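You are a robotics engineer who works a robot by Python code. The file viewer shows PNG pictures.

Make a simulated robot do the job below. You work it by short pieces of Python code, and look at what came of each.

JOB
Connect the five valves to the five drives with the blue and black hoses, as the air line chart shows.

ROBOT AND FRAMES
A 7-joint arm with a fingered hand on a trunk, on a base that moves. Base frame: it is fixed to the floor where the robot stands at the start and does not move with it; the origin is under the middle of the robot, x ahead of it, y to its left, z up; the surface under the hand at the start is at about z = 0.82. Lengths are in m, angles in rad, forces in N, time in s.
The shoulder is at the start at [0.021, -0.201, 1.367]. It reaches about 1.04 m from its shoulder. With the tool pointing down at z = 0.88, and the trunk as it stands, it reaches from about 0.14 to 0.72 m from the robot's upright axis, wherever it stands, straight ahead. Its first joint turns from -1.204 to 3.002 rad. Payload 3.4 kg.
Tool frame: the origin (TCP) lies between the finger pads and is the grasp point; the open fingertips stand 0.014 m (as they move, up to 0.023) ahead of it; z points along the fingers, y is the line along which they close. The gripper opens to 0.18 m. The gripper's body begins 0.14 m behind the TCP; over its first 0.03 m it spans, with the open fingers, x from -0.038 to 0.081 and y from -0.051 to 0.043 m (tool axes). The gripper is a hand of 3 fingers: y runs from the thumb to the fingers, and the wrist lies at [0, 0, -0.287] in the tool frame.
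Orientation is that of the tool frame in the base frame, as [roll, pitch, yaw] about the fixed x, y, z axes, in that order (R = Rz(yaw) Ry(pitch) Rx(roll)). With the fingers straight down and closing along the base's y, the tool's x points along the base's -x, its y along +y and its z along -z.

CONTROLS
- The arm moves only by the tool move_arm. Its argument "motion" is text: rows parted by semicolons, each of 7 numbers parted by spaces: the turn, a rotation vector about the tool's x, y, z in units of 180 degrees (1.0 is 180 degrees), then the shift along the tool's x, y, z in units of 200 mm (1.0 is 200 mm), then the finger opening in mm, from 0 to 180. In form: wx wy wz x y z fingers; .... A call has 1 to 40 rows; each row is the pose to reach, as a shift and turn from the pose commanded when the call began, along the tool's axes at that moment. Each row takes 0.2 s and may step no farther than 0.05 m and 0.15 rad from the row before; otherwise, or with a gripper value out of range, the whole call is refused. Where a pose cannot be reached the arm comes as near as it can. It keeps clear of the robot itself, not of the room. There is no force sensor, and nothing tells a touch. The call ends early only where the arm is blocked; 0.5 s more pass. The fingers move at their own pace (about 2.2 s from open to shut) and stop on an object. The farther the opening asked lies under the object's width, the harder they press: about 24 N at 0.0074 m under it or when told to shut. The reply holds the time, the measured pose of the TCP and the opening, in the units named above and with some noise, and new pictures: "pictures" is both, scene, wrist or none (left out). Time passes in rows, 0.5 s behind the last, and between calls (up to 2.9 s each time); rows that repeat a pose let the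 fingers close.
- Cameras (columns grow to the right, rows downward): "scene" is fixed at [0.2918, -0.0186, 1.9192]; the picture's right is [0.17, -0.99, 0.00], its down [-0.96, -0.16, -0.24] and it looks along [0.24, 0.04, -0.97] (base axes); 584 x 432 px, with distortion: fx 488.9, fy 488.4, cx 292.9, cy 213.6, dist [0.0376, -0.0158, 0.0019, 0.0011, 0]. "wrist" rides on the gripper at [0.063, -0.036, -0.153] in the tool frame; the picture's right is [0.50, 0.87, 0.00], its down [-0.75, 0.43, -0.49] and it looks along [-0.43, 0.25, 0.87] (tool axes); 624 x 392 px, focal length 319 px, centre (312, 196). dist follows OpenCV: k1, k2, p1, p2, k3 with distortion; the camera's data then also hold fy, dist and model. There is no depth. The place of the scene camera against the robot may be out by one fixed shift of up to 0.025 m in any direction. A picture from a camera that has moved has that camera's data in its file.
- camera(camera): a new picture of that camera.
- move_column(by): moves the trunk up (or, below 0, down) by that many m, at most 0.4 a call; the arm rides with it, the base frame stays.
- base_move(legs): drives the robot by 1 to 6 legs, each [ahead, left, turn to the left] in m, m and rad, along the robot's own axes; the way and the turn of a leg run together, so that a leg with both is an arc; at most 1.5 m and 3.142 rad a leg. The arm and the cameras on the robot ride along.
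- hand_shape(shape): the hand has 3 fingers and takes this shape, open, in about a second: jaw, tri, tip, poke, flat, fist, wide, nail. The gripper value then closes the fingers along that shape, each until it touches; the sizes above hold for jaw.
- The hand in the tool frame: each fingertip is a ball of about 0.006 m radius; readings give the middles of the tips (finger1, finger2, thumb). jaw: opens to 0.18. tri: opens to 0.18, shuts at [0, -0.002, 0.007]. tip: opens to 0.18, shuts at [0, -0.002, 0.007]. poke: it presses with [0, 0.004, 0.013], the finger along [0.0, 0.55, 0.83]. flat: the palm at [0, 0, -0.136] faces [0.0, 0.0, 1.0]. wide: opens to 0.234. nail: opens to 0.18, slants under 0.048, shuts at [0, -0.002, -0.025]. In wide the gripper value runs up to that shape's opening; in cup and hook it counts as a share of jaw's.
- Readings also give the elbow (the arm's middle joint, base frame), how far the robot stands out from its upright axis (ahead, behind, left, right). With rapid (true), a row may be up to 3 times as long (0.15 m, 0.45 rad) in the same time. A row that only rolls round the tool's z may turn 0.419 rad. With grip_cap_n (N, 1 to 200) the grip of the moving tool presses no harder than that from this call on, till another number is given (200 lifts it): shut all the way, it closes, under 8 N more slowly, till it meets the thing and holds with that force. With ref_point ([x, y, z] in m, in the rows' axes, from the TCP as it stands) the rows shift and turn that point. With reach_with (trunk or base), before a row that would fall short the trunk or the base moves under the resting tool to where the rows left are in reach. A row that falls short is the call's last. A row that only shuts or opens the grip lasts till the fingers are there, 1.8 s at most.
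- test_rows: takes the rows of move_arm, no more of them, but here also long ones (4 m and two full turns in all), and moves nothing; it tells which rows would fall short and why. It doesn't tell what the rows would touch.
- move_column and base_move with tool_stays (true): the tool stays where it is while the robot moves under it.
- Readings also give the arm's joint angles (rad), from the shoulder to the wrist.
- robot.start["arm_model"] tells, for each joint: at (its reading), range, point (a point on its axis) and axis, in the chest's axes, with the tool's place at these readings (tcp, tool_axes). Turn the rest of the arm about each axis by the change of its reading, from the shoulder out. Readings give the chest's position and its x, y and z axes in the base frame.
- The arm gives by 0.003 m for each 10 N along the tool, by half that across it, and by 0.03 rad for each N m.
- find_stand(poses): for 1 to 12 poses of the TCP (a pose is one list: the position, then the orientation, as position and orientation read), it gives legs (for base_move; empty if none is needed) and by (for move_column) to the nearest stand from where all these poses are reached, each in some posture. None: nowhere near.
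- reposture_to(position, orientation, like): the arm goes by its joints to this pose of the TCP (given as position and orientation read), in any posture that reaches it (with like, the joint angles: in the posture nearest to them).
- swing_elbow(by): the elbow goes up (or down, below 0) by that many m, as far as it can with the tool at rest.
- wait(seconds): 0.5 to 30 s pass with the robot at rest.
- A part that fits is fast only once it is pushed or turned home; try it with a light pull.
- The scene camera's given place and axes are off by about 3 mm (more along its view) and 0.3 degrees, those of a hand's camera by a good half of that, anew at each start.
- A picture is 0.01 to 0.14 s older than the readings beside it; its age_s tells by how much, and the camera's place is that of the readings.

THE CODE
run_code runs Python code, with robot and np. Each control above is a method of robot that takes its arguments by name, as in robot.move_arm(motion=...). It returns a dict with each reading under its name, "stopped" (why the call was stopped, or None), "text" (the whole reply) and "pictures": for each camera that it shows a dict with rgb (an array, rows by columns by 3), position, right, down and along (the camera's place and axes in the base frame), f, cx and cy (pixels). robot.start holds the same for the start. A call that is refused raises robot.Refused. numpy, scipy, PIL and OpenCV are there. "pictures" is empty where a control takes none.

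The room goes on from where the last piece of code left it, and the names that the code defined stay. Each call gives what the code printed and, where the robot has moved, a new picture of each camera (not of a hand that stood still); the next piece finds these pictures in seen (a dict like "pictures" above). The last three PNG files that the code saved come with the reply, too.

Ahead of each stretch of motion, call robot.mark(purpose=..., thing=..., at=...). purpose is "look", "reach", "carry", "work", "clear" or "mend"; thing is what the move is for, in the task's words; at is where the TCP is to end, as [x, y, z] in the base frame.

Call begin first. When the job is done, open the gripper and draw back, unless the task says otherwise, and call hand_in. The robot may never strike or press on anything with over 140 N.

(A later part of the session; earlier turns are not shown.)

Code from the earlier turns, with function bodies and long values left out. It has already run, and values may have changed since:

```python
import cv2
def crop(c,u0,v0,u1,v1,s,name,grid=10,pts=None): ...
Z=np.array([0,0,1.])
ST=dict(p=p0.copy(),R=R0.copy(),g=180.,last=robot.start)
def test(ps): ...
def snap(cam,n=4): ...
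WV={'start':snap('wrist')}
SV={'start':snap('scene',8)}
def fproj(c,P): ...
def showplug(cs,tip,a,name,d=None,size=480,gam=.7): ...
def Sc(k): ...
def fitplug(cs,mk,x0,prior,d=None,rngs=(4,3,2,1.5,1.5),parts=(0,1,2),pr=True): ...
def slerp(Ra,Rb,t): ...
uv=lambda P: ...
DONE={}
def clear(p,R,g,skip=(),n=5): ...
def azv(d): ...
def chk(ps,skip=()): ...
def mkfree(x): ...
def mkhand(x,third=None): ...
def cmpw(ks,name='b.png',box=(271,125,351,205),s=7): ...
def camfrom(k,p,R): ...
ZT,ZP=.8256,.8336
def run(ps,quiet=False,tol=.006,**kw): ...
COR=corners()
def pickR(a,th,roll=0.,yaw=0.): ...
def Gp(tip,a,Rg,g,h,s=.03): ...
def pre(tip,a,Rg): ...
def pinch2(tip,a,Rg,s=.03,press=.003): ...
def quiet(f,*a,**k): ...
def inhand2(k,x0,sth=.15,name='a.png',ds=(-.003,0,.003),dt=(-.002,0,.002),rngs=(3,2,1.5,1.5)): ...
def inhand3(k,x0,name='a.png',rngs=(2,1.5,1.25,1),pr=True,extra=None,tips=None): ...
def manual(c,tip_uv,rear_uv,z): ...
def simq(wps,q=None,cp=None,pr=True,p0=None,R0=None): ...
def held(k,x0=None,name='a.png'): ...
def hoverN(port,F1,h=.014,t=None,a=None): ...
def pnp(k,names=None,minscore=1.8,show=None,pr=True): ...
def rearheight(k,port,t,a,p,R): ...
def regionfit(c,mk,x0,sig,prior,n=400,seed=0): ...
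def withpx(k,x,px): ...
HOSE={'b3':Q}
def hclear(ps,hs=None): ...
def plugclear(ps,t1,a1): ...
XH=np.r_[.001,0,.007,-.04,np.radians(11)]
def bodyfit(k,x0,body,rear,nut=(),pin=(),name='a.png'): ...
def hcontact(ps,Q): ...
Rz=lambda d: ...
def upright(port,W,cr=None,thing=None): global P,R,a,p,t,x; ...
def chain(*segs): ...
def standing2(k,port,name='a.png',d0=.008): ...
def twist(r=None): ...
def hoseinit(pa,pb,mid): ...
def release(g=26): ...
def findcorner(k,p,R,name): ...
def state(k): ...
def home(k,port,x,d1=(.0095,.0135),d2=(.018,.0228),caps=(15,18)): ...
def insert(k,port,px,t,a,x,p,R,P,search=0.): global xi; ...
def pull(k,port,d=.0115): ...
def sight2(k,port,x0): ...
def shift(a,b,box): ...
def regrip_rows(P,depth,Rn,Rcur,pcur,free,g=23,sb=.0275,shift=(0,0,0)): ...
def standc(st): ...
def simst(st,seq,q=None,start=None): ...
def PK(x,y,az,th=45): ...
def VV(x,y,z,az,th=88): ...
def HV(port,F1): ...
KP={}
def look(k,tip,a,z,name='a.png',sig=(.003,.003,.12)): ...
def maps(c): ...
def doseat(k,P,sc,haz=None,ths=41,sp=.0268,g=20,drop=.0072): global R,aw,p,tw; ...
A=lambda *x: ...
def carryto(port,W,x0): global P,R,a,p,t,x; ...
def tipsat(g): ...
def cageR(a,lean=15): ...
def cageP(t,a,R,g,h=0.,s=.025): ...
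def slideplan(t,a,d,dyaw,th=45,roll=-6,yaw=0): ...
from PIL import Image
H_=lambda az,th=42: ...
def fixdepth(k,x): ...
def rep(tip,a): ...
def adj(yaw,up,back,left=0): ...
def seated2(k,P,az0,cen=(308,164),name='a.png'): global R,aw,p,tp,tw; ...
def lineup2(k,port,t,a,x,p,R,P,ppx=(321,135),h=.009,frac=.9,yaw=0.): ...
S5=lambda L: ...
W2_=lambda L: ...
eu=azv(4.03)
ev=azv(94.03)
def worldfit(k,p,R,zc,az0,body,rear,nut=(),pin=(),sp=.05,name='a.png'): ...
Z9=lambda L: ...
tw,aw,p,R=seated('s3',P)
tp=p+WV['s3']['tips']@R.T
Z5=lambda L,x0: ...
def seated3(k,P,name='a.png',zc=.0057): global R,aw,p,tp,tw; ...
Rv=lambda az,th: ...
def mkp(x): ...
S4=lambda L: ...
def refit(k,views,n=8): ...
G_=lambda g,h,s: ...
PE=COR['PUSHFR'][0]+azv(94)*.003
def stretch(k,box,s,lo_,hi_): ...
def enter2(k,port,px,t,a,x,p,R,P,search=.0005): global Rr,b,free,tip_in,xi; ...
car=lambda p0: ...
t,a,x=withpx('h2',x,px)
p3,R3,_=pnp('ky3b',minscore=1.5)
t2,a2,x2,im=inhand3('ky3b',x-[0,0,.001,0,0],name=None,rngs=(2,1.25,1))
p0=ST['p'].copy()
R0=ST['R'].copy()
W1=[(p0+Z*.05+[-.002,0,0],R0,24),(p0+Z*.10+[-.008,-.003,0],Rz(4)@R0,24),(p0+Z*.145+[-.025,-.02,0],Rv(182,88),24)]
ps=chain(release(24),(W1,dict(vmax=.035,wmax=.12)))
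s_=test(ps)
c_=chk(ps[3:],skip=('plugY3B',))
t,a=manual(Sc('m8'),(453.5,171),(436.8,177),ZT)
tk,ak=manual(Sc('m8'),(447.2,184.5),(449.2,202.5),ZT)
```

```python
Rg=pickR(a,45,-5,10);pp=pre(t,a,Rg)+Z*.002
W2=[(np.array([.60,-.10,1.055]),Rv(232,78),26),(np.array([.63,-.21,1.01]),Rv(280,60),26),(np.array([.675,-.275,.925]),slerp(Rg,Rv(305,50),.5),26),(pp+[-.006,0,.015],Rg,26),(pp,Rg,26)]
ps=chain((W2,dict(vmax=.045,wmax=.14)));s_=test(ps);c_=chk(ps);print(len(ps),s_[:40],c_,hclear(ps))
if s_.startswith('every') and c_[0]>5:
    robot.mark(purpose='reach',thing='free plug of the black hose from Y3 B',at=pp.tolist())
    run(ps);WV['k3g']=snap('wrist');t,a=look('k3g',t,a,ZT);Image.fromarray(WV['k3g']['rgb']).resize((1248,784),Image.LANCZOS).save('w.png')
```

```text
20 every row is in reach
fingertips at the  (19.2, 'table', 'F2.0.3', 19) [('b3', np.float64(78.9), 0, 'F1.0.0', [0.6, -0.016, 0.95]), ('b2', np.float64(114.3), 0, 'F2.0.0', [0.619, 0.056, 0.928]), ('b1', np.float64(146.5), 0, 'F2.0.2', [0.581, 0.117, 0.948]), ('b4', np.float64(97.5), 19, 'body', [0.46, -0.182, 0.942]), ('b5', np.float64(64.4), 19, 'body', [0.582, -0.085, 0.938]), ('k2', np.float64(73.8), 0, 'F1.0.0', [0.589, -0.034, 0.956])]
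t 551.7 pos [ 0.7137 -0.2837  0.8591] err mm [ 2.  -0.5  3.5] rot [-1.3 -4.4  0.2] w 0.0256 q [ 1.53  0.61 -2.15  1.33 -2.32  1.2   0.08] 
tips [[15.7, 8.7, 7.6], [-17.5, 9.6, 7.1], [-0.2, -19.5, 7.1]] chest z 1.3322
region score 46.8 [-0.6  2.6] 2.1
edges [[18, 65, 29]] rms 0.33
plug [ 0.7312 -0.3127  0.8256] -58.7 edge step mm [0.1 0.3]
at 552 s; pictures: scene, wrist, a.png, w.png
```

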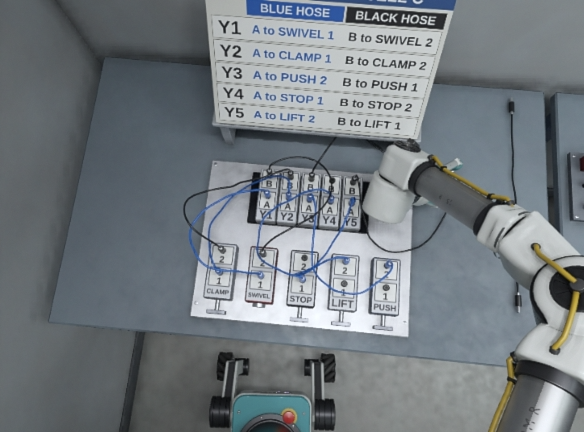

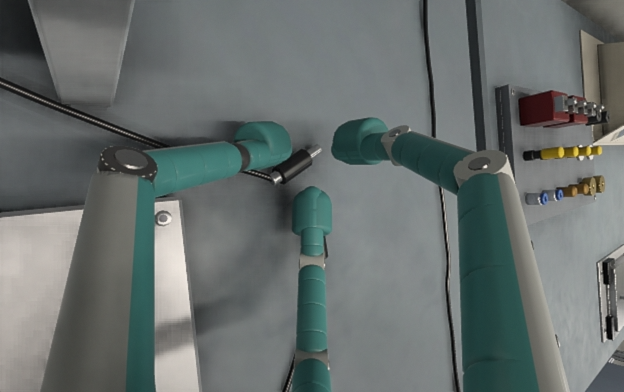

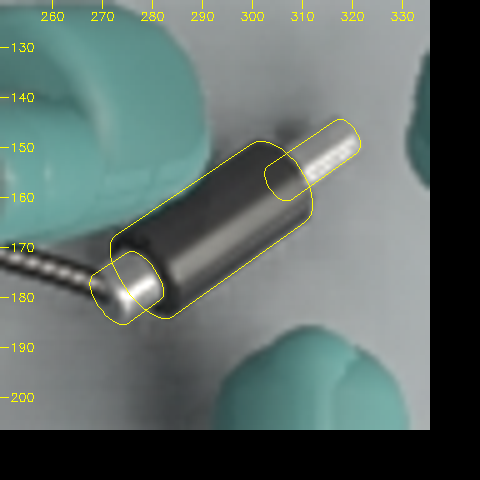

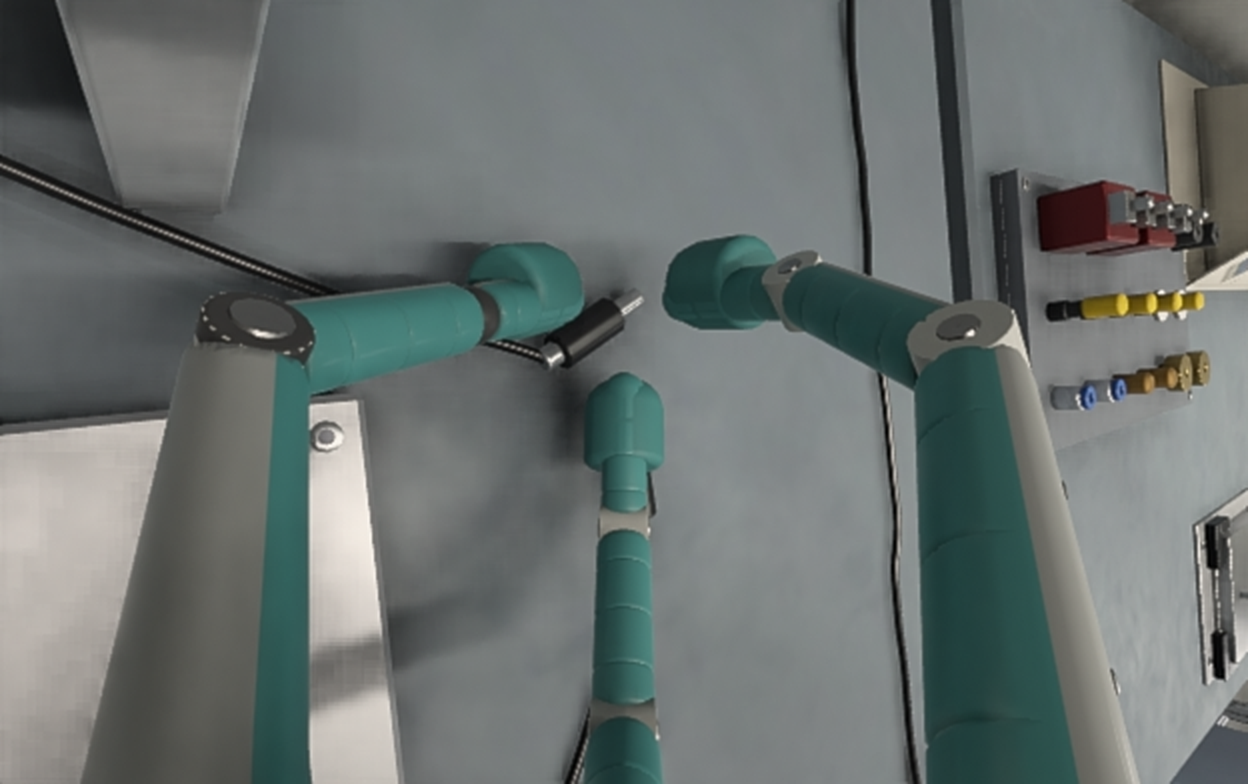

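```python
KP['k3f']=(t,a);Rg=pickR(a,45,-5,11);lf=np.cross(Z,a);G_=lambda g,h,s=.029,l=0:Gp(t,a,Rg,g,h,s)+lf*l
pn=[(G_(23,.009,.031,.001),slerp(ST['R'],Rg,.7),23),(G_(21,.002,.0305,.001),Rg,21),(G_(20,-.002,.0295,.0008),Rg,20),(G_(16,-.003,.029,.0004),Rg,16),(G_(16,-.003),Rg,11),(G_(16,-.003),Rg,11)]
print(t,chk(pn,skip=('table',)),plugclear(pn,*KP['k1']),plugclear(pn[:2],t,a))
p0=pn[-1][0];aS=azv(168);RS=pickR(aS,41);pS=Gp(PE+aS*.0235+Z*.0053,aS,RS,16,0)
W=[(p0+[-.03,.002,.04],Rv(305,47),11),(np.array([.615,-.285,.925]),Rv(275,52),11),(np.array([.545,-.275,.935]),Rv(228,52),11),(np.array([.512,-.23,.917]),Rv(184,44),11),(pS+Z*.012,RS,11)]
ps=chain(pn,[(p0+Z*h,Rg,11) for h in(.004,.013)],(W,dict(vmax=.035,wmax=.13)));s_=test(ps);c_=chk(ps[9:]);print(len(ps),s_[:200],c_)
if s_.startswith('every') and c_[0]>8:
    robot.mark(purpose='reach',thing='free plug of the black hose from Y3 B',at=p0.tolist())
    r=run(pn,grip_cap_n=4);WV['gk3g']=snap('wrist',3);tipT,aT,xh=inhand2('gk3g',np.r_[-.0045,-.003,.0087,.05,.78],sth=.08,name='a.png',ds=(-.0015,.0015),dt=(0,));cmpw(['gk3g','gk3'],s=6)
```

```text
[ 0.7312 -0.3127  0.8228] (11.3, 'chart', 'cam', 3) (np.float64(1.6), 2, 'F2.0.2', np.int64(0)) (np.float64(1.8), 1, 'F2.0.0', np.int64(28))
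30 every row is in reach
fingertips at the last pose, as now bent (base frame): [[0.488, -0.204, 0.899], [0.511, -0.191, 0.878], [0.504, -0.224, 0.878]] (14.1, 'plugPUSH2', 'F1.0.2', 20)
!! None clock: 553.3
position: [0.7178, -0.2854, 0.8351]
orientation: [2.771, -0.719, -0.209]
width: 0.0169
shape: jaw
fingertips: [[0.0083, 0.0037, 0.0044], [-0.009, 0.0074, 0.0061], [0.0003, -0.0129, 0.0056]]
joint angles: [1.491, 0.611, -2.155, 1.286, -2.363, 1.129, 0.072]
elbow: [0.3902, -0.3367, 1.2854]
joints allow a turn about the tool's z of: [3.316, -3.142]
trunk travel left (down, up): [-0.439, 0.104]
robot x, y, heading: [-0.0117, 0.0068, 0.143]
stands out: [0.701, 0.282, 0.264, 0.489]
chest position: [-0.006, 0.0044, 1.3332]
chest axes: [[0.99, 0.1405, -0.0086], [-0.1405, 0.9901, 0.0034], [0.009, -0.0022, 1.0]] cmd [ 0.7155 -0.2885  0.8301]
score 36.7 edges [[0, 26, 31]] rms 0.51
centre [-3.5 -2.1  9.6] tip [13.8  7.9 27.8] a [0.64   0.3719 0.6724] theta 47.7 ball dist [12.7, 11.3, 11.3] s [20.8, 29.4, 31.3] pinch above axis 2.1
at 553 s; pictures: scene, wrist, a.png, b.png
```

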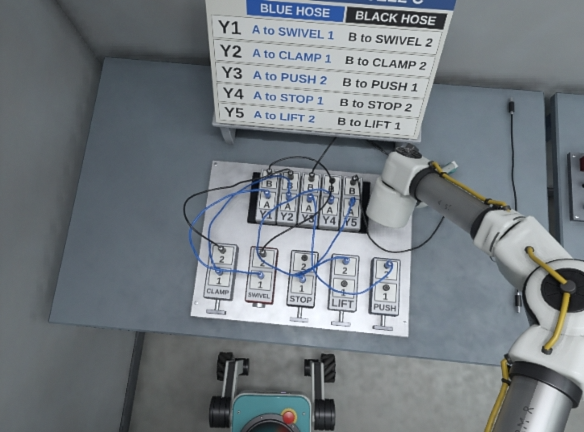

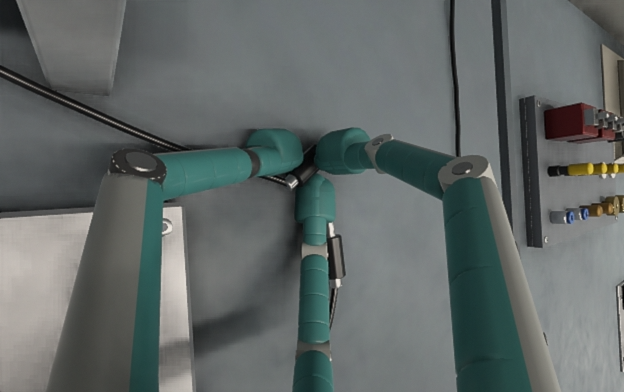

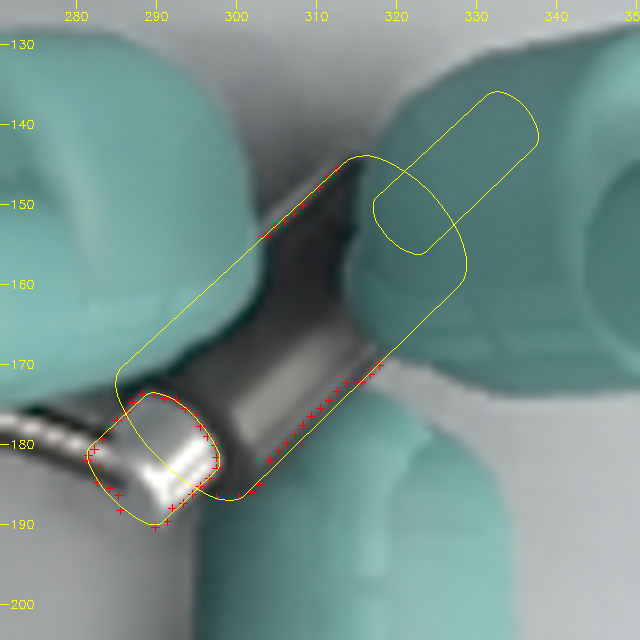

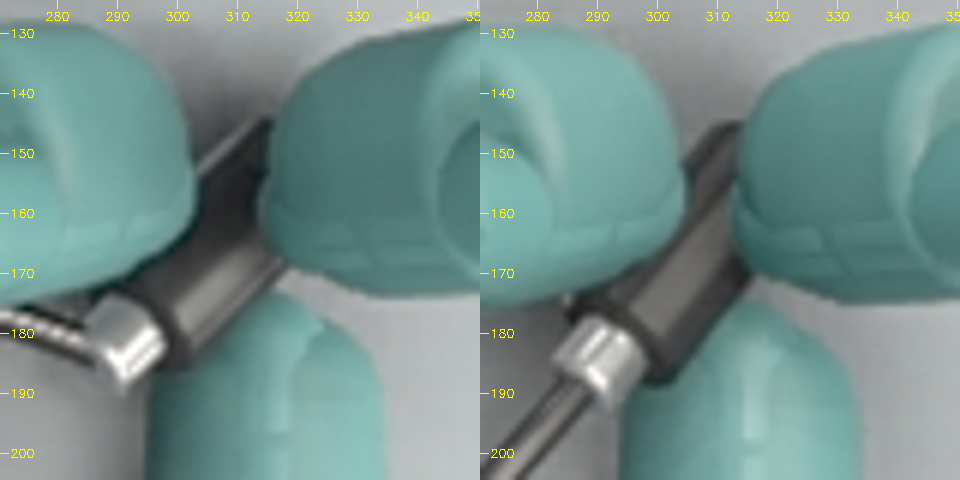

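```python
robot.mark(purpose='carry',thing='black plug to PUSH 1',at=pS.tolist())
r=run(ps[len(pn):]);WV['ak3g']=snap('wrist');tipT,aT,xh=inhand2('ak3g',xh,sth=.08,name='a.png');tipT,aT,xh=fixdepth('ak3g',xh);p,R,obs=pnp('ak3g',minscore=1.5);cmpw(['gk3g','ak3g'],s=6)
```

```text
t 558.7 pos [ 0.5067 -0.207   0.8894] err mm [ 1.6  0.9 -0.2] rot [-0.1  4.2  1.6] w 0.0121 q [ 1.22  0.51 -1.68  0.43 -1.23  2.    1.31] 
tips [[5.8, 3.4, 5.9], [-9.2, 7.3, 6.9], [-0.1, -13.0, 6.8]] chest z 1.3332
score 43.8 edges [[0, 28, 29]] rms 0.38
centre [-3.7 -2.2 11.2] tip [13.1  6.7 30.3] a [0.623  0.33   0.7092] theta 44.8 ball dist [11.6, 11.3, 11.4] s [22.9, 30.3, 31.4] pinch above axis 2.2
depth -0.2 dist [11.4, 11.3, 11.3] s [22.8, 30.2, 31.3]
rings ['PUSH1'] res 0.0 vs cmd [ 1.7  0.6 -0.4] [-0.5  3.5  1.3]
at 559 s; pictures: scene, wrist, a.png, b.png
```

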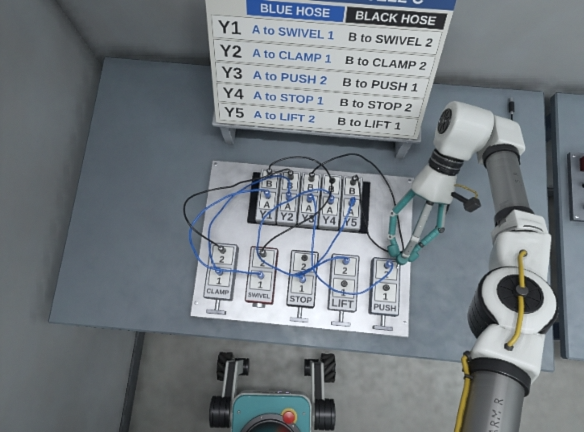

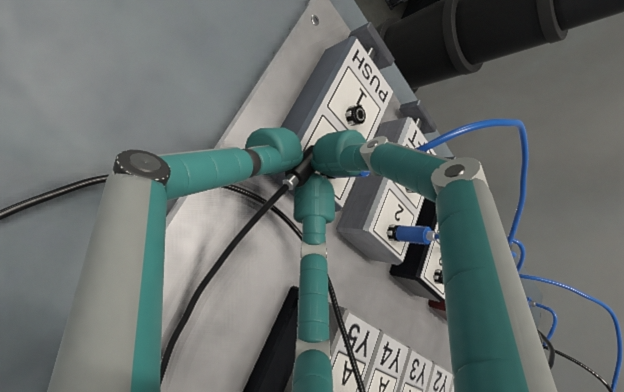

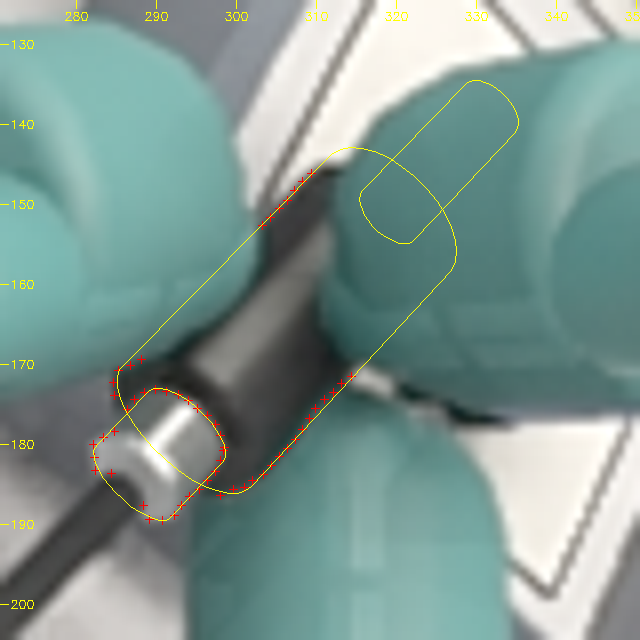

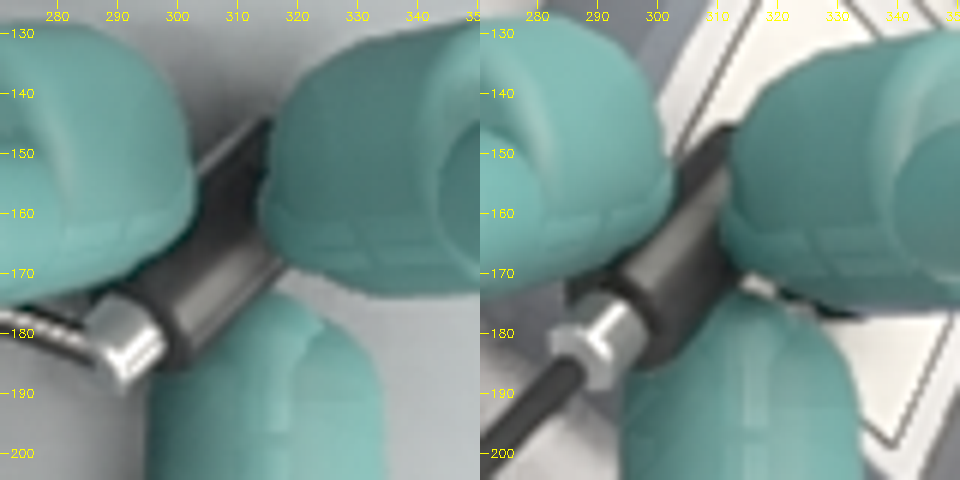

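```python
ok=doseat('k3g',PE,.0235,haz=163,ths=42,sp=.0275,drop=.0085)
if ok:
    P=PE;quiet(seated3,'sk3g',PE);rep(tw,aw);print('balls uv rel corner',np.round((uv(tp)-uv(COR['PUSHFR'][0]))*1e3,1));cmpw(['ak3g','sk3g','sk4f'],s=5)
```

```text
hand az 163 plug [-0.96  0.27  0.05] pinch s 30.7 back -3.0
every row is in reach [(4.6, 'PUSH', 'F2.0.0'), (11.2, 'plugPUSH2', 'F1.0.2'), (11.4, 'fPUSH2', 'F1.0.0')]
t 560.4 pos [ 0.5032 -0.2076  0.8725] err mm [1.3 1.  2.4] rot [7.8 4.8 0.9] w 0.0194 q [ 1.18  0.56 -1.64  0.48 -1.2   1.93  1.39] 
tips [[11.9, 6.5, 6.6], [-12.5, 9.3, 7.3], [-0.3, -15.1, 7.6]] chest z 1.3326
rings ['PUSH1'] res 0.0 vs cmd [1.2 1.3 2.7] [6.9 3.6 1.6]
score 28.5 az 169.6 hand az 162.7 pitch -0.3 support s,left [30.   1.3] balls s,left,up [[21.3, 0.0, 10.8], [35.5, -13.1, -4.3], [33.2, 14.0, -5.9]]
az 170.3 pitch 1.9 support s,left,up [24.3  1.4 -5.7] balls [[14.9, 0.1, 10.5], [29.8, -12.9, -4.1], [27.3, 14.2, -5.8]]
balls uv rel corner [[ -8.2   6.4  16.5]
 [  8.9  15.6   1.4]
 [ -0.1 -10.1  -0.2]]
at 560 s; pictures: scene, wrist, a.png, b.png
```

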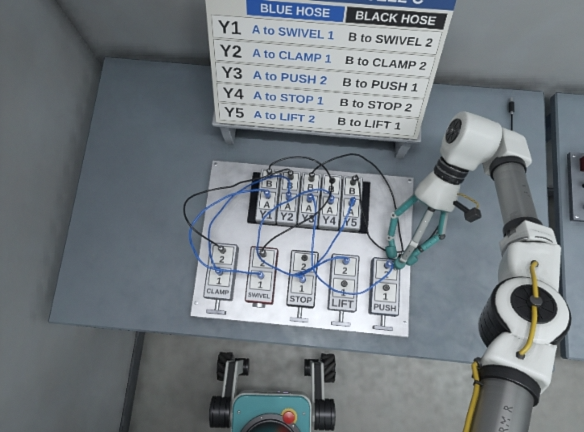

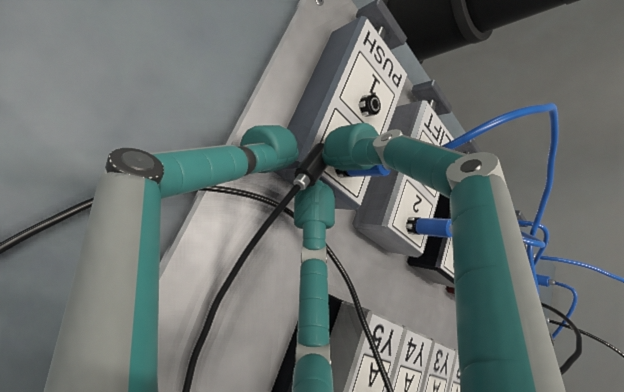

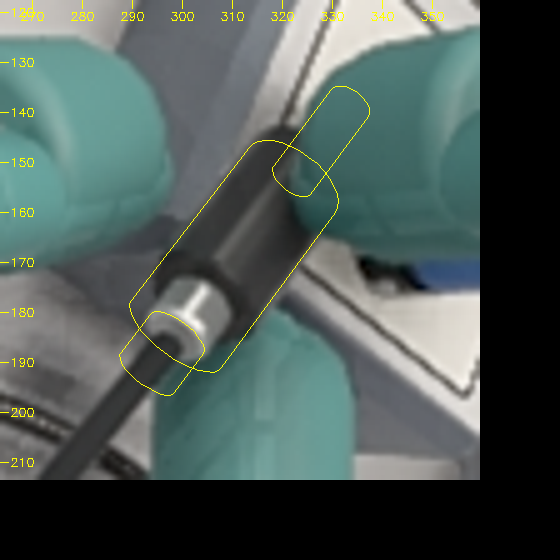

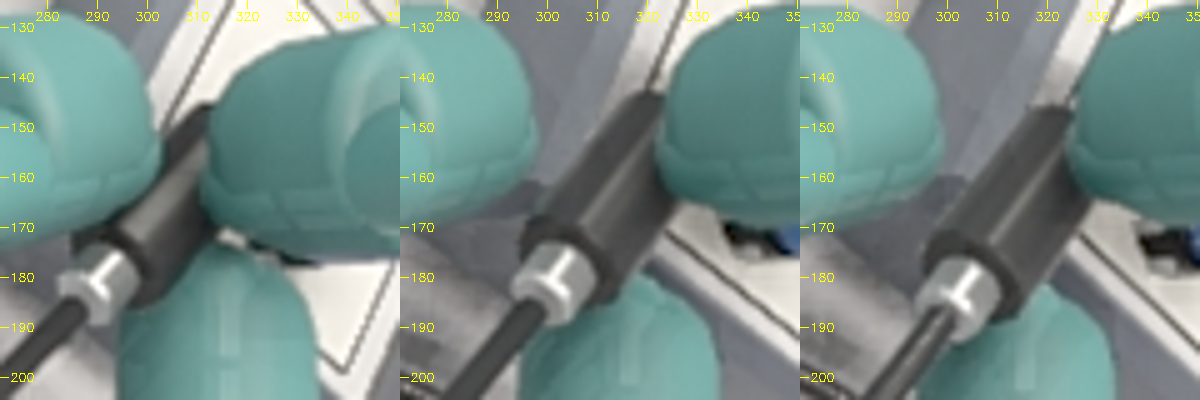

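```python
p0=ST['p'].copy();R0=ST['R'].copy();ah=azv(168);p1=p0+Z*.0025+ah*.0016;R1=Rz(3)@R0
cr=[(p0+Z*.0025,R0,20),(p1,R1,20),(p1-Z*.0005,R1,11),(p1,R1,0),(p1+Z*.003,R1,0),(p1+Z*.011,R1,0)];print(test(cr)[:40])
r=run(cr,grip_cap_n=12);WV['c']=snap('wrist',4);tg,ag,xg,im=held('c',XH+[0,0,-.001,0,.1]);print(np.round(xg,4));cmpw(['sk3g','c'],s=6)
tg,ag=mkhand(np.array([0,0,.005,-.01,.24]))
for F1 in range(170,275,15):
    ph,Ri=hoverN('PUSH1',F1,.012,tg,ag);pe=ph-Z*.026;q,wst=simq([(ST['p']+Z*.07,ST['R'],0),(ph+Z*.07,Ri,0),(pe,Ri,0)],pr=False)
    print(F1,np.round(q,2),round(wst,2),clear(pe,Ri,10,skip=('fPUSH1','PUSH'),n=2),[(h[0],float(h[1]),h[3],h[4]) for h in hclear([(pe,Ri,10)]) if h[1]<12])
print(np.round(HOSE['b4'][::10],3).tolist())
```

```text
every row is in reach
fingertips at the 
t 563.6 pos [ 0.5011 -0.2081  0.8843] err mm [0.8 0.2 0.7] rot [ 0.7 -1.6  0.2] w 0.0011 q [ 1.2   0.58 -1.65  0.55 -1.22  1.94  1.4 ] 
tips [[0.3, -0.2, 5.3], [-2.4, 5.6, 6.7], [-0.1, -7.0, 6.1]] chest z 1.3326
c n [11, 3, 16, 0] res [-0.04, -0.21, 0.01] rms 0.62 tip [ 2.6 -3.2 38.5] a [ 0.384 -0.032  0.923] th 18.9 ball [10.8, 10.9, 11.0] s [31.6, 31.6, 30.8]
score 9.0 tip px [308.7 139.9]
[-0.0078 -0.0024  0.0136 -0.2248  0.3304]
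170 [ 1.46  1.14 -1.87  2.13 -2.09  1.2   2.49] 0.04 [(23.9, 'plugPUSH2', 'F2.0.7'), (29.4, 'fPUSH2', 'F2.0.0')] []
185 [ 1.44  1.2  -1.86  2.13 -2.06  1.13  2.17] 0.04 [(29.3, 'plugPUSH2', 'T.0.3'), (31.2, 'fPUSH2', 'T.0.0')] []
200 [ 1.43  1.24 -1.85  2.11 -2.01  1.05  1.83] 0.04 [(23.1, 'plugPUSH2', 'T.0.7'), (29.0, 'fPUSH2', 'T.0.0')] [('b4', 5.7, 'F2.1.8', [0.415, -0.15, 0.957])]
215 [ 1.41  1.27 -1.84  2.07 -1.92  1.    1.47] 0.04 [(15.1, 'plugPUSH2', 'T.0.8'), (26.7, 'fPUSH2', 'T.0.2')] [('b4', -5.1, 'F2.1.8', [0.411, -0.145, 0.957])]
230 [ 1.41  1.29 -1.84  2.02 -1.82  0.97  1.1 ] 0.04 [(7.2, 'plugPUSH2', 'T.1.0'), (25.3, 'fPUSH2', 'T.0.3')] [('b4', -3.8, 'F2.1.8', [0.411, -0.145, 0.957])]
245 [ 1.4   1.29 -1.84  1.97 -1.71  0.96  0.75] 0.04 [(2.0, 'plugPUSH2', 'T.1.0'), (24.5, 'fPUSH2', 'T.0.3')] [('b4', -4.0, 'T.1.3', [0.473, -0.185, 0.928])]
260 [ 1.39  1.27 -1.83  1.91 -1.62  0.99  0.41] 0.04 [(1.9, 'plugPUSH2', 'T.1.0'), (24.7, 'fPUSH2', 'T.0.3')] [('b4', -5.3, 'T.1.3', [0.473, -0.185, 0.928])]
[[0.596, 0.002, 0.907], [0.585, -0.009, 0.914], [0.572, -0.016, 0.922], [0.559, -0.02, 0.93], [0.544, -0.022, 0.937], [0.529, -0.024, 0.942], [0.512, -0.025, 0.945], [0.496, -0.026, 0.944], [0.479, -0.029, 0.943], [0.462, -0.033, 0.941], [0.445, -0.039, 0.94], [0.43, -0.048, 0.941], [0.417, -0.059, 0.942], [0.407, -0.073, 0.944], [0.401, -0.089, 0.946], [0.398, -0.106, 0.95], [0.401, -0.123, 0.953], [0.408, -0.139, 0.956], [0.418, -0.154, 0.958], [0.431, -0.166, 0.956], [0.446, -0.175, 0.951], [0.46, -0.182, 0.942], [0.471, -0.185, 0.931], [0.479, -0.185, 0.916]]
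at 564 s; pictures: scene, wrist, a.png, b.png
```

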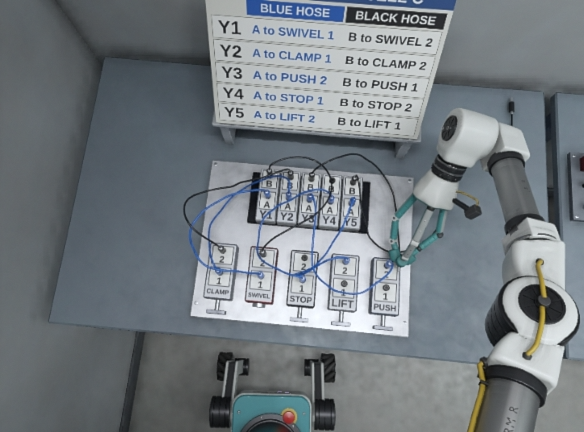

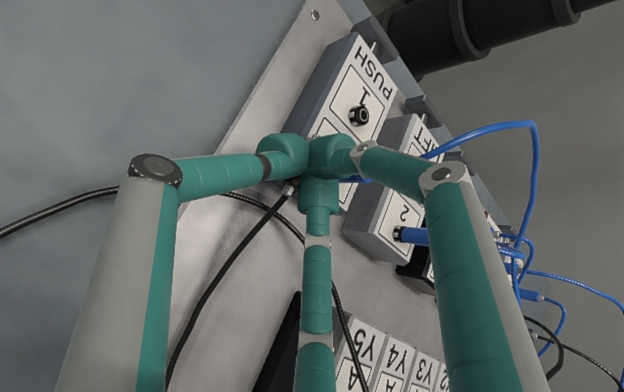

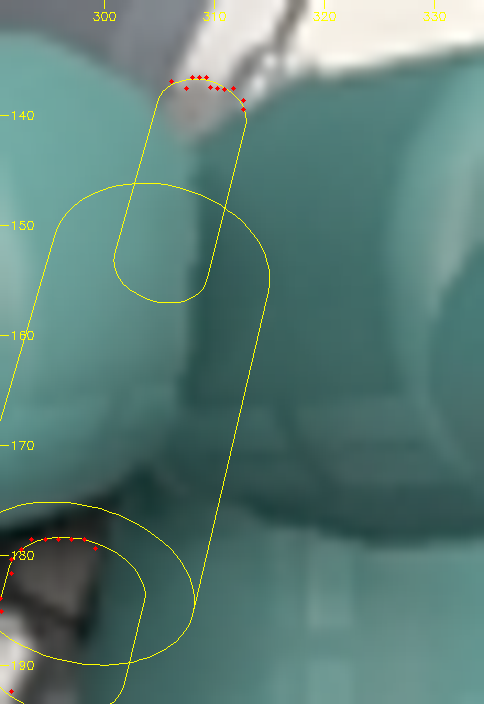

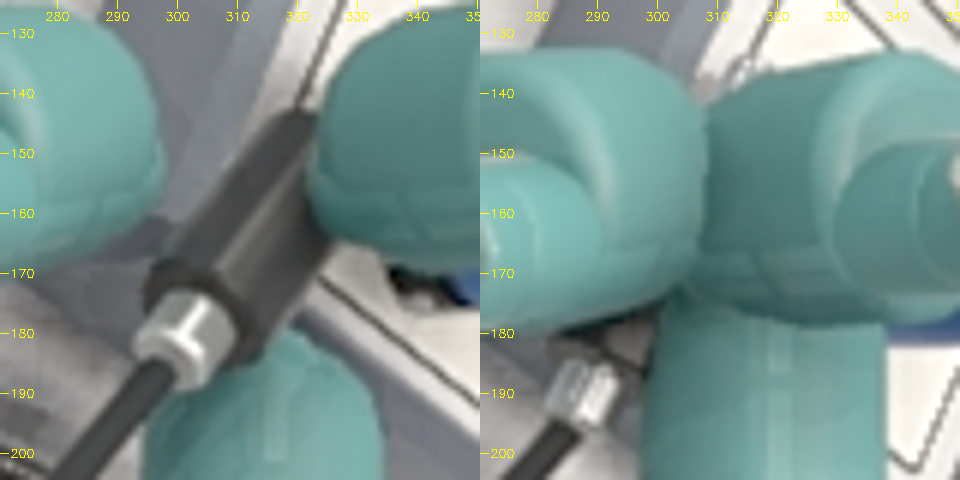

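```python
WV['c']=snap('wrist',8);p,R,_=pnp('c',minscore=1.5);c=camfrom('c',p,R);tp=p+WV['c']['tips']@R.T
box=(265,120,335,210);im=crop(np.clip((WV['c']['f32']/255)**.7*285,0,255).astype(np.uint8),*box,10,None,grid=5)
Pc=COR['PUSHFR'][0];q=fproj(c,np.array([Pc-eu*.05,Pc,Pc+ev*.05]));cv2.polylines(im,[np.round((q-box[:2]+.5)*10).astype(np.int32)],False,(255,255,0),1);Image.fromarray(im).save('a.png')
print(np.round((uv(tp)-uv(Pc))*1e3,1))
SV['c']=snap('scene',6);crop(SV['c'],370,225,430,285,12,'s.png')
```

```text
rings ['PUSH1'] res 0.1 vs cmd [1.1 0.1 1. ] [ 0.5 -0.9 -0. ]
[[-0.7  2.  19.2]
 [-0.   8.5 18.7]
 [-0.6 -4.  15.8]]
at 564 s; pictures: a.png, s.png
```

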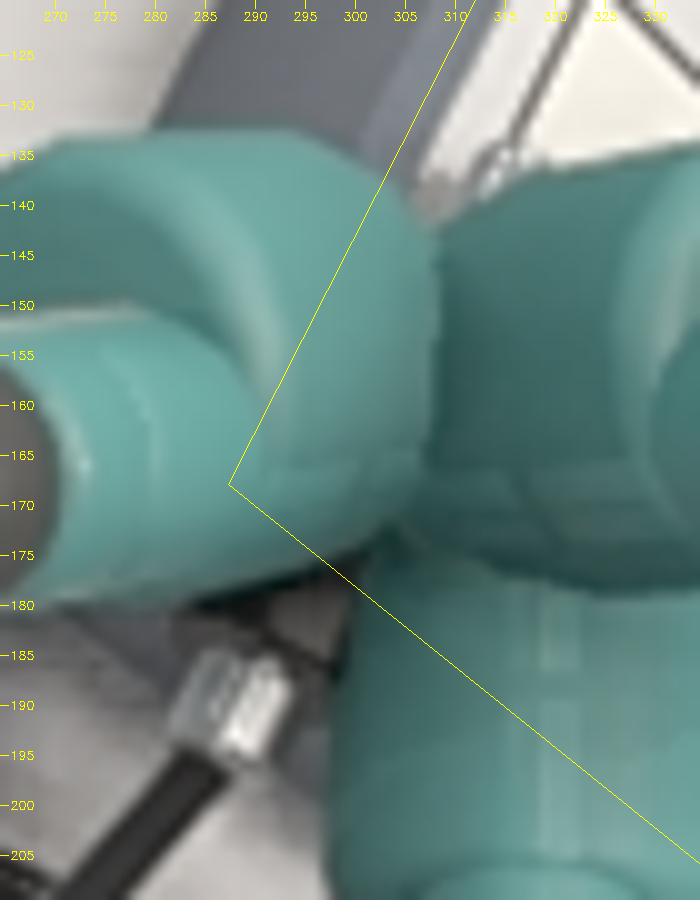

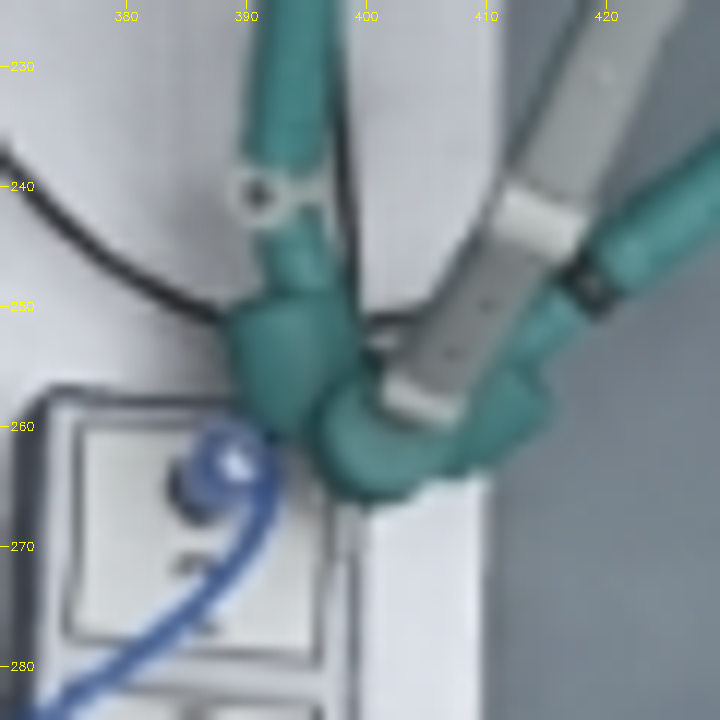

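```python
Z10=lambda L:[(265+X/10-.5,120+Y/10-.5) for X,Y in L]
pin=Z10([(478,178),(500,150),(525,148),(545,165)]);nut=Z10([(170,720),(185,685),(205,652),(245,650),(285,675),(290,700),(265,745),(240,770),(200,750)]);rear=Z10([(200,605),(260,620),(320,665)])
for z0 in(.0037,.0057,.0077):
    tw,aw=worldfit('c',p,R,Pc[2]+z0,172,[],rear,nut,pin,sp=.3,name='a.png' if z0==.0057 else 'c.png');rep(tw,aw);print('tip rel corner',np.round((uv(tw)-uv(Pc))*1e3,1))
```

```text
rms 2.73
az -171.9 pitch 2.0 support s,left,up [27.7  0.9 -3.5] balls [[26.3, 1.8, 15.6], [27.4, -4.6, 15.1], [26.0, 7.8, 12.3]]
tip rel corner [-27.5   1.9   4.5]
rms 2.79
az -171.4 pitch 2.8 support s,left,up [27.2 -0.4 -5.5] balls [[25.6, 0.5, 13.6], [26.7, -5.9, 13.2], [25.3, 6.5, 10.3]]
tip rel corner [-26.8   0.4   6.8]
rms 2.14
az -179.6 pitch -1.9 support s,left,up [25.3  0.6 -7.4] balls [[25.3, 1.6, 11.8], [25.5, -4.9, 11.3], [25.6, 7.6, 8.5]]
tip rel corner [-25.4   5.2   6.5]
at 564 s; pictures: a.png, c.png
```

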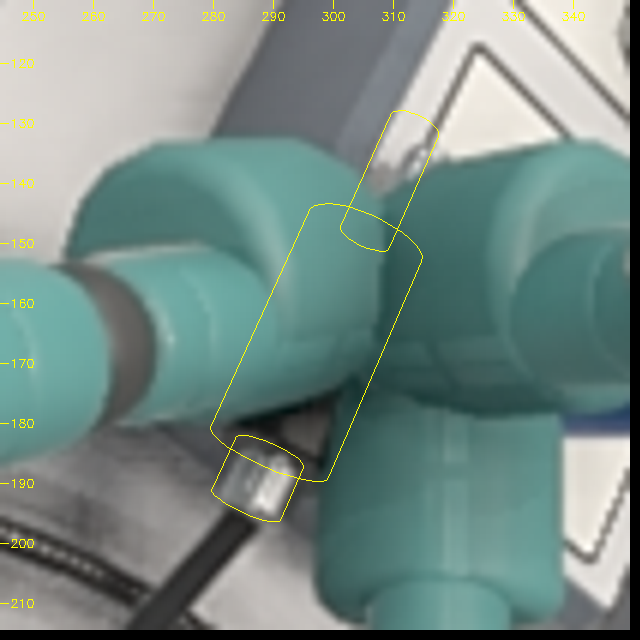

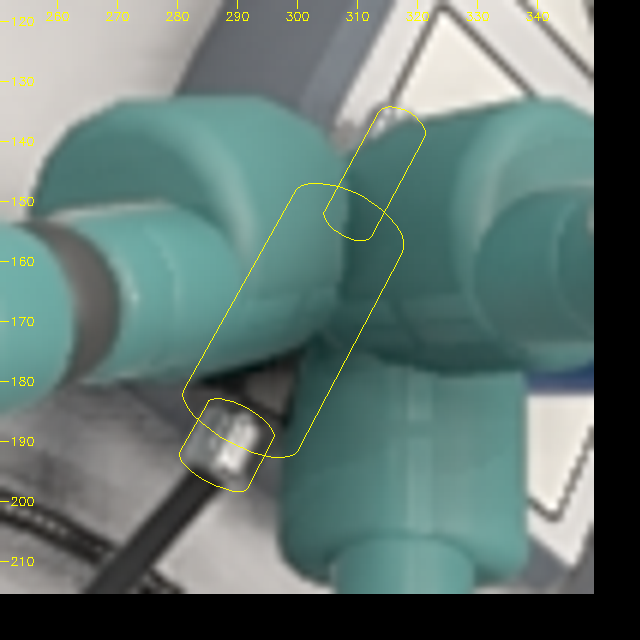

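```python
tw=Pc-eu*.026+ev*.0045+Z*.0057;aw=azv(180);RS=pickR(azv(173),44);free=p-ST['p']
pS=Gp(tw,aw,RS,22,0,s=.0325)-free+Z*(-.0004)
ps=[(ST['p']+Z*.003,ST['R'],22),(pS+Z*.008,slerp(ST['R'],RS,.7),22),(pS+Z*.006,RS,22)];s_=test(ps+[(pS-Z*.008,RS,22)]);print(s_[:100],clear(pS-Z*.007+free,RS,22,n=3),pS-ST['p'])
if s_.startswith('every'):
    robot.mark(purpose='mend',thing='black plug for PUSH 1',at=(pS-Z*.007).tolist())
    r=run(ps,grip_cap_n=4);WV['s5']=snap('wrist');p,R,_=pnp('s5',minscore=1.5);c=camfrom('s5',p,R);tp=p+WV['s5']['tips']@R.T
    mk=lambda x:mkfree(np.r_[x[:3],Pc[2]+.0057,x[3]]);x0=np.r_[(tw-aw*.025)[:2],np.pi,0]
    x,s=max((regionfit(c,mk,x0,(.002,.002,.08,.05),lambda x:np.array([x[3]/.06]),seed=i) for i in range(2)),key=lambda e:e[1]);x,E=fitplug([c],mk,x,lambda y:(y-x)/[.002,.002,.1,.05],rngs=(1.5,1.5));tw,aw=mk(x);P=PE;rep(tw,aw);showplug([c],tw,aw,'a.png',size=560);print('tip rel corner',np.round((uv(tw)-uv(Pc))*1e3,1))
```

```text
every row is in reach
fingertips at the last pose, as now bent (base frame): [[0.498, -0.206, 0.867] [(3.2, 'PUSH', 'F2.0.0'), (11.7, 'plugPUSH2', 'F1.0.7'), (12.0, 'chart', 'body')] [ 0.0022  0.0015 -0.0059]
t 564.7 pos [ 0.5049 -0.2061  0.8846] err mm [2.4 0.7 0.9] rot [ 4.6  7.1 -2.8] w 0.0215 q [ 1.23  0.55 -1.68  0.56 -1.27  1.94  1.32] 
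tips [[14.3, 8.6, 6.9], [-14.7, 9.7, 7.5], [-0.5, -16.3, 6.4]] chest z 1.3327
rings [] res None vs cmd [1.5 0.7 1.2] [ 4.2  6.2 -1.5]
edges [[14, 55, 21]] rms 0.59
az 176.3 pitch 0.6 support s,left,up [25.7  1.7 -5.7] balls [[14.9, -0.3, 24.4], [32.5, -14.8, 6.4], [32.0, 14.8, 6.6]]
tip rel corner [-25.2   8.1   6. ]
at 565 s; pictures: scene, wrist, a.png
```

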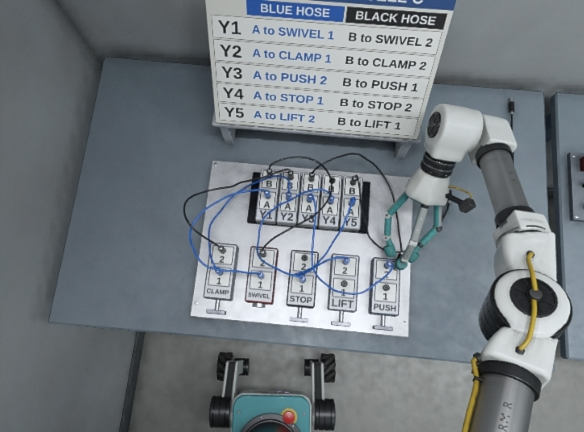

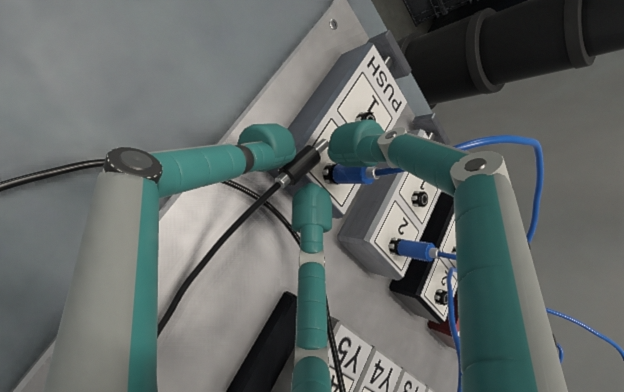

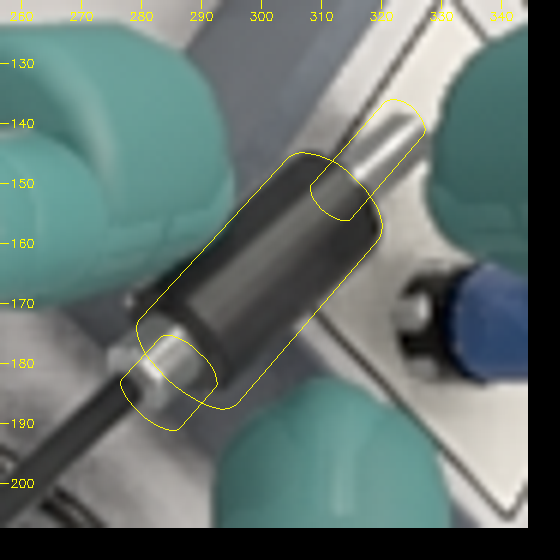

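```python
p0=ST['p'].copy();R0=ST['R'].copy();ah=azv(173);p1=p0-Z*.0142+ah*.0006
r=run([(p0-Z*.007+ah*.0003,R0,22),(p1,R0,22),(p1,R0,22)]);WV['s6']=snap('wrist');quiet(seated3,'s6',PE);rep(tw,aw);print('balls uv rel corner',np.round((uv(tp)-uv(Pc))*1e3,1));cmpw(['s6','sk4f','s4'],s=5)
```

```text
t 565.6 pos [ 0.504  -0.2058  0.8704] err mm [2.1 0.9 0.9] rot [3.3 6.2 0.4] w 0.0221 q [ 1.21  0.52 -1.68  0.51 -1.27  1.93  1.29] 
tips [[16.3, 9.1, 7.4], [-14.7, 9.7, 7.5], [-0.5, -16.3, 6.4]] chest z 1.3327
az 172.2 pitch 3.8 support s,left,up [22.7  0.9 -5.9] balls [[8.7, 0.1, 10.7], [27.9, -16.3, -7.3], [29.6, 13.3, -7.0]]
balls uv rel corner [[-12.5   6.5  17.4]
 [  8.5  18.7  -1.8]
 [  4.1 -10.6  -1.6]]
at 566 s; pictures: scene, wrist, a.png, b.png
```

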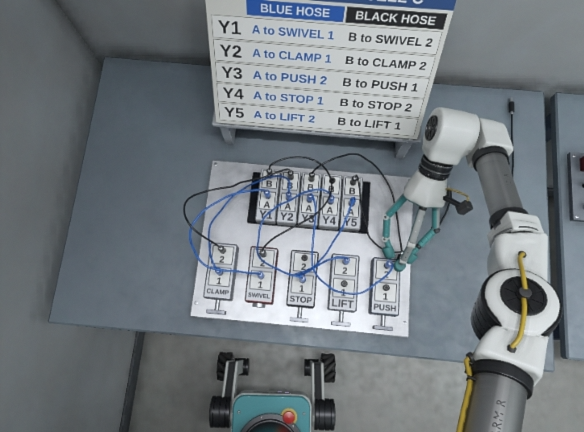

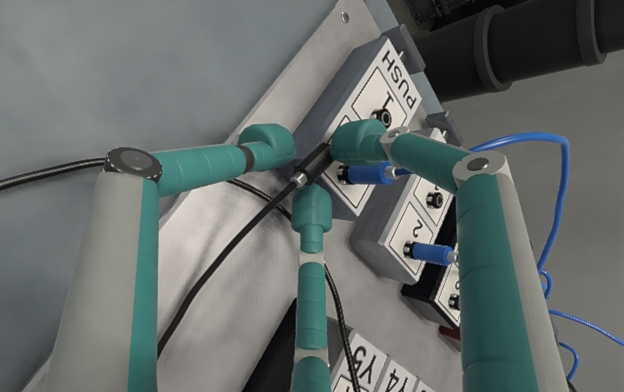

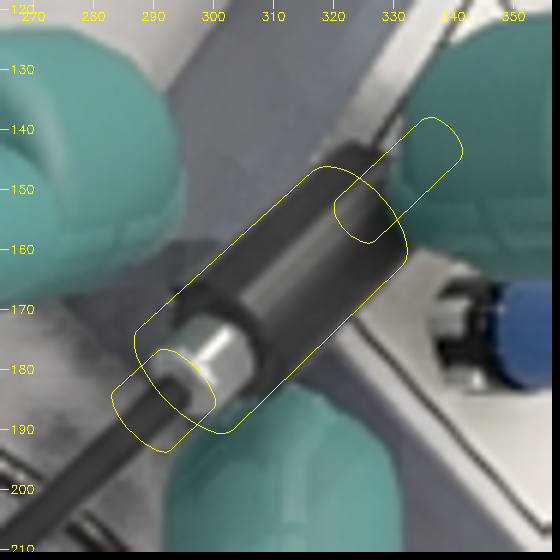

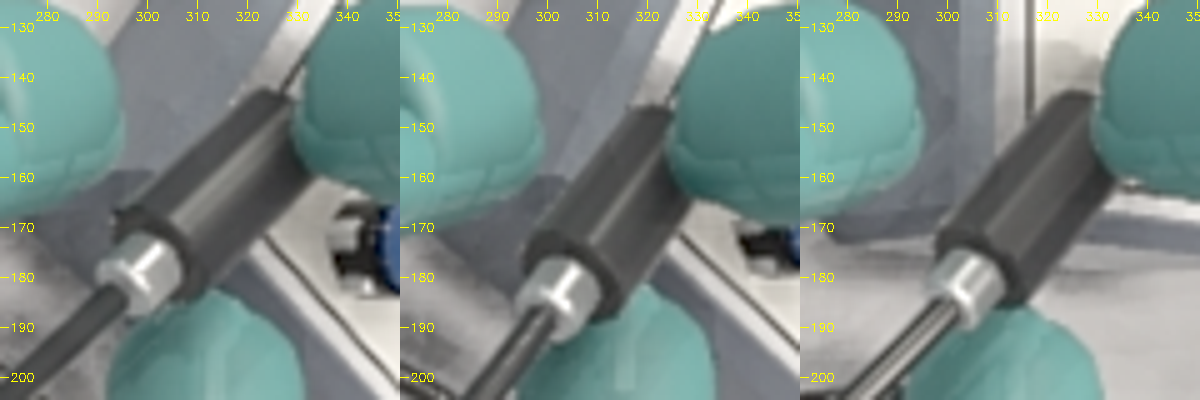

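```python
p0=ST['p'].copy();R0=ST['R'].copy();lf=np.cross(Z,ah);p1=p0+ah*.0012-lf*.0005;R1=Rz(-2)@R0
cr=[(p1,R1,22),(p1,R1,11),(p1+Z*.0005,R1,0),(p1+Z*.004,R1,0),(p1+Z*.012,R1,0)]
r=run(cr,grip_cap_n=12);WV['c']=snap('wrist',4);tg,ag,xg,im=held('c',XH+[0,0,-.001,0,.1]);print(np.round(xg,4));cmpw(['s6','c'],s=6)
```

```text
t 567.6 pos [ 0.5017 -0.2055  0.8817] err mm [0.9 0.6 0.2] rot [1.  1.1 0.1] w 0.0156 q [ 1.22  0.57 -1.66  0.59 -1.26  1.92  1.36] 
tips [[8.4, 3.9, 4.9], [-8.5, 5.6, 5.5], [0.5, -10.1, 5.0]] chest z 1.3327
c n [0, 32, 40, 14] res [0.14, -0.07, 0.05] rms 0.76 tip [ 9.6  3.9 30.1] a [0.362 0.122 0.924] th 22.0 ball [8.6, 9.5, 10.7] s [23.7, 29.1, 28.2]
score 26.1 tip px [324.7 140.8]
[-0.0002  0.0006  0.0052 -0.0757  0.3844]
at 568 s; pictures: scene, wrist, a.png, b.png
```

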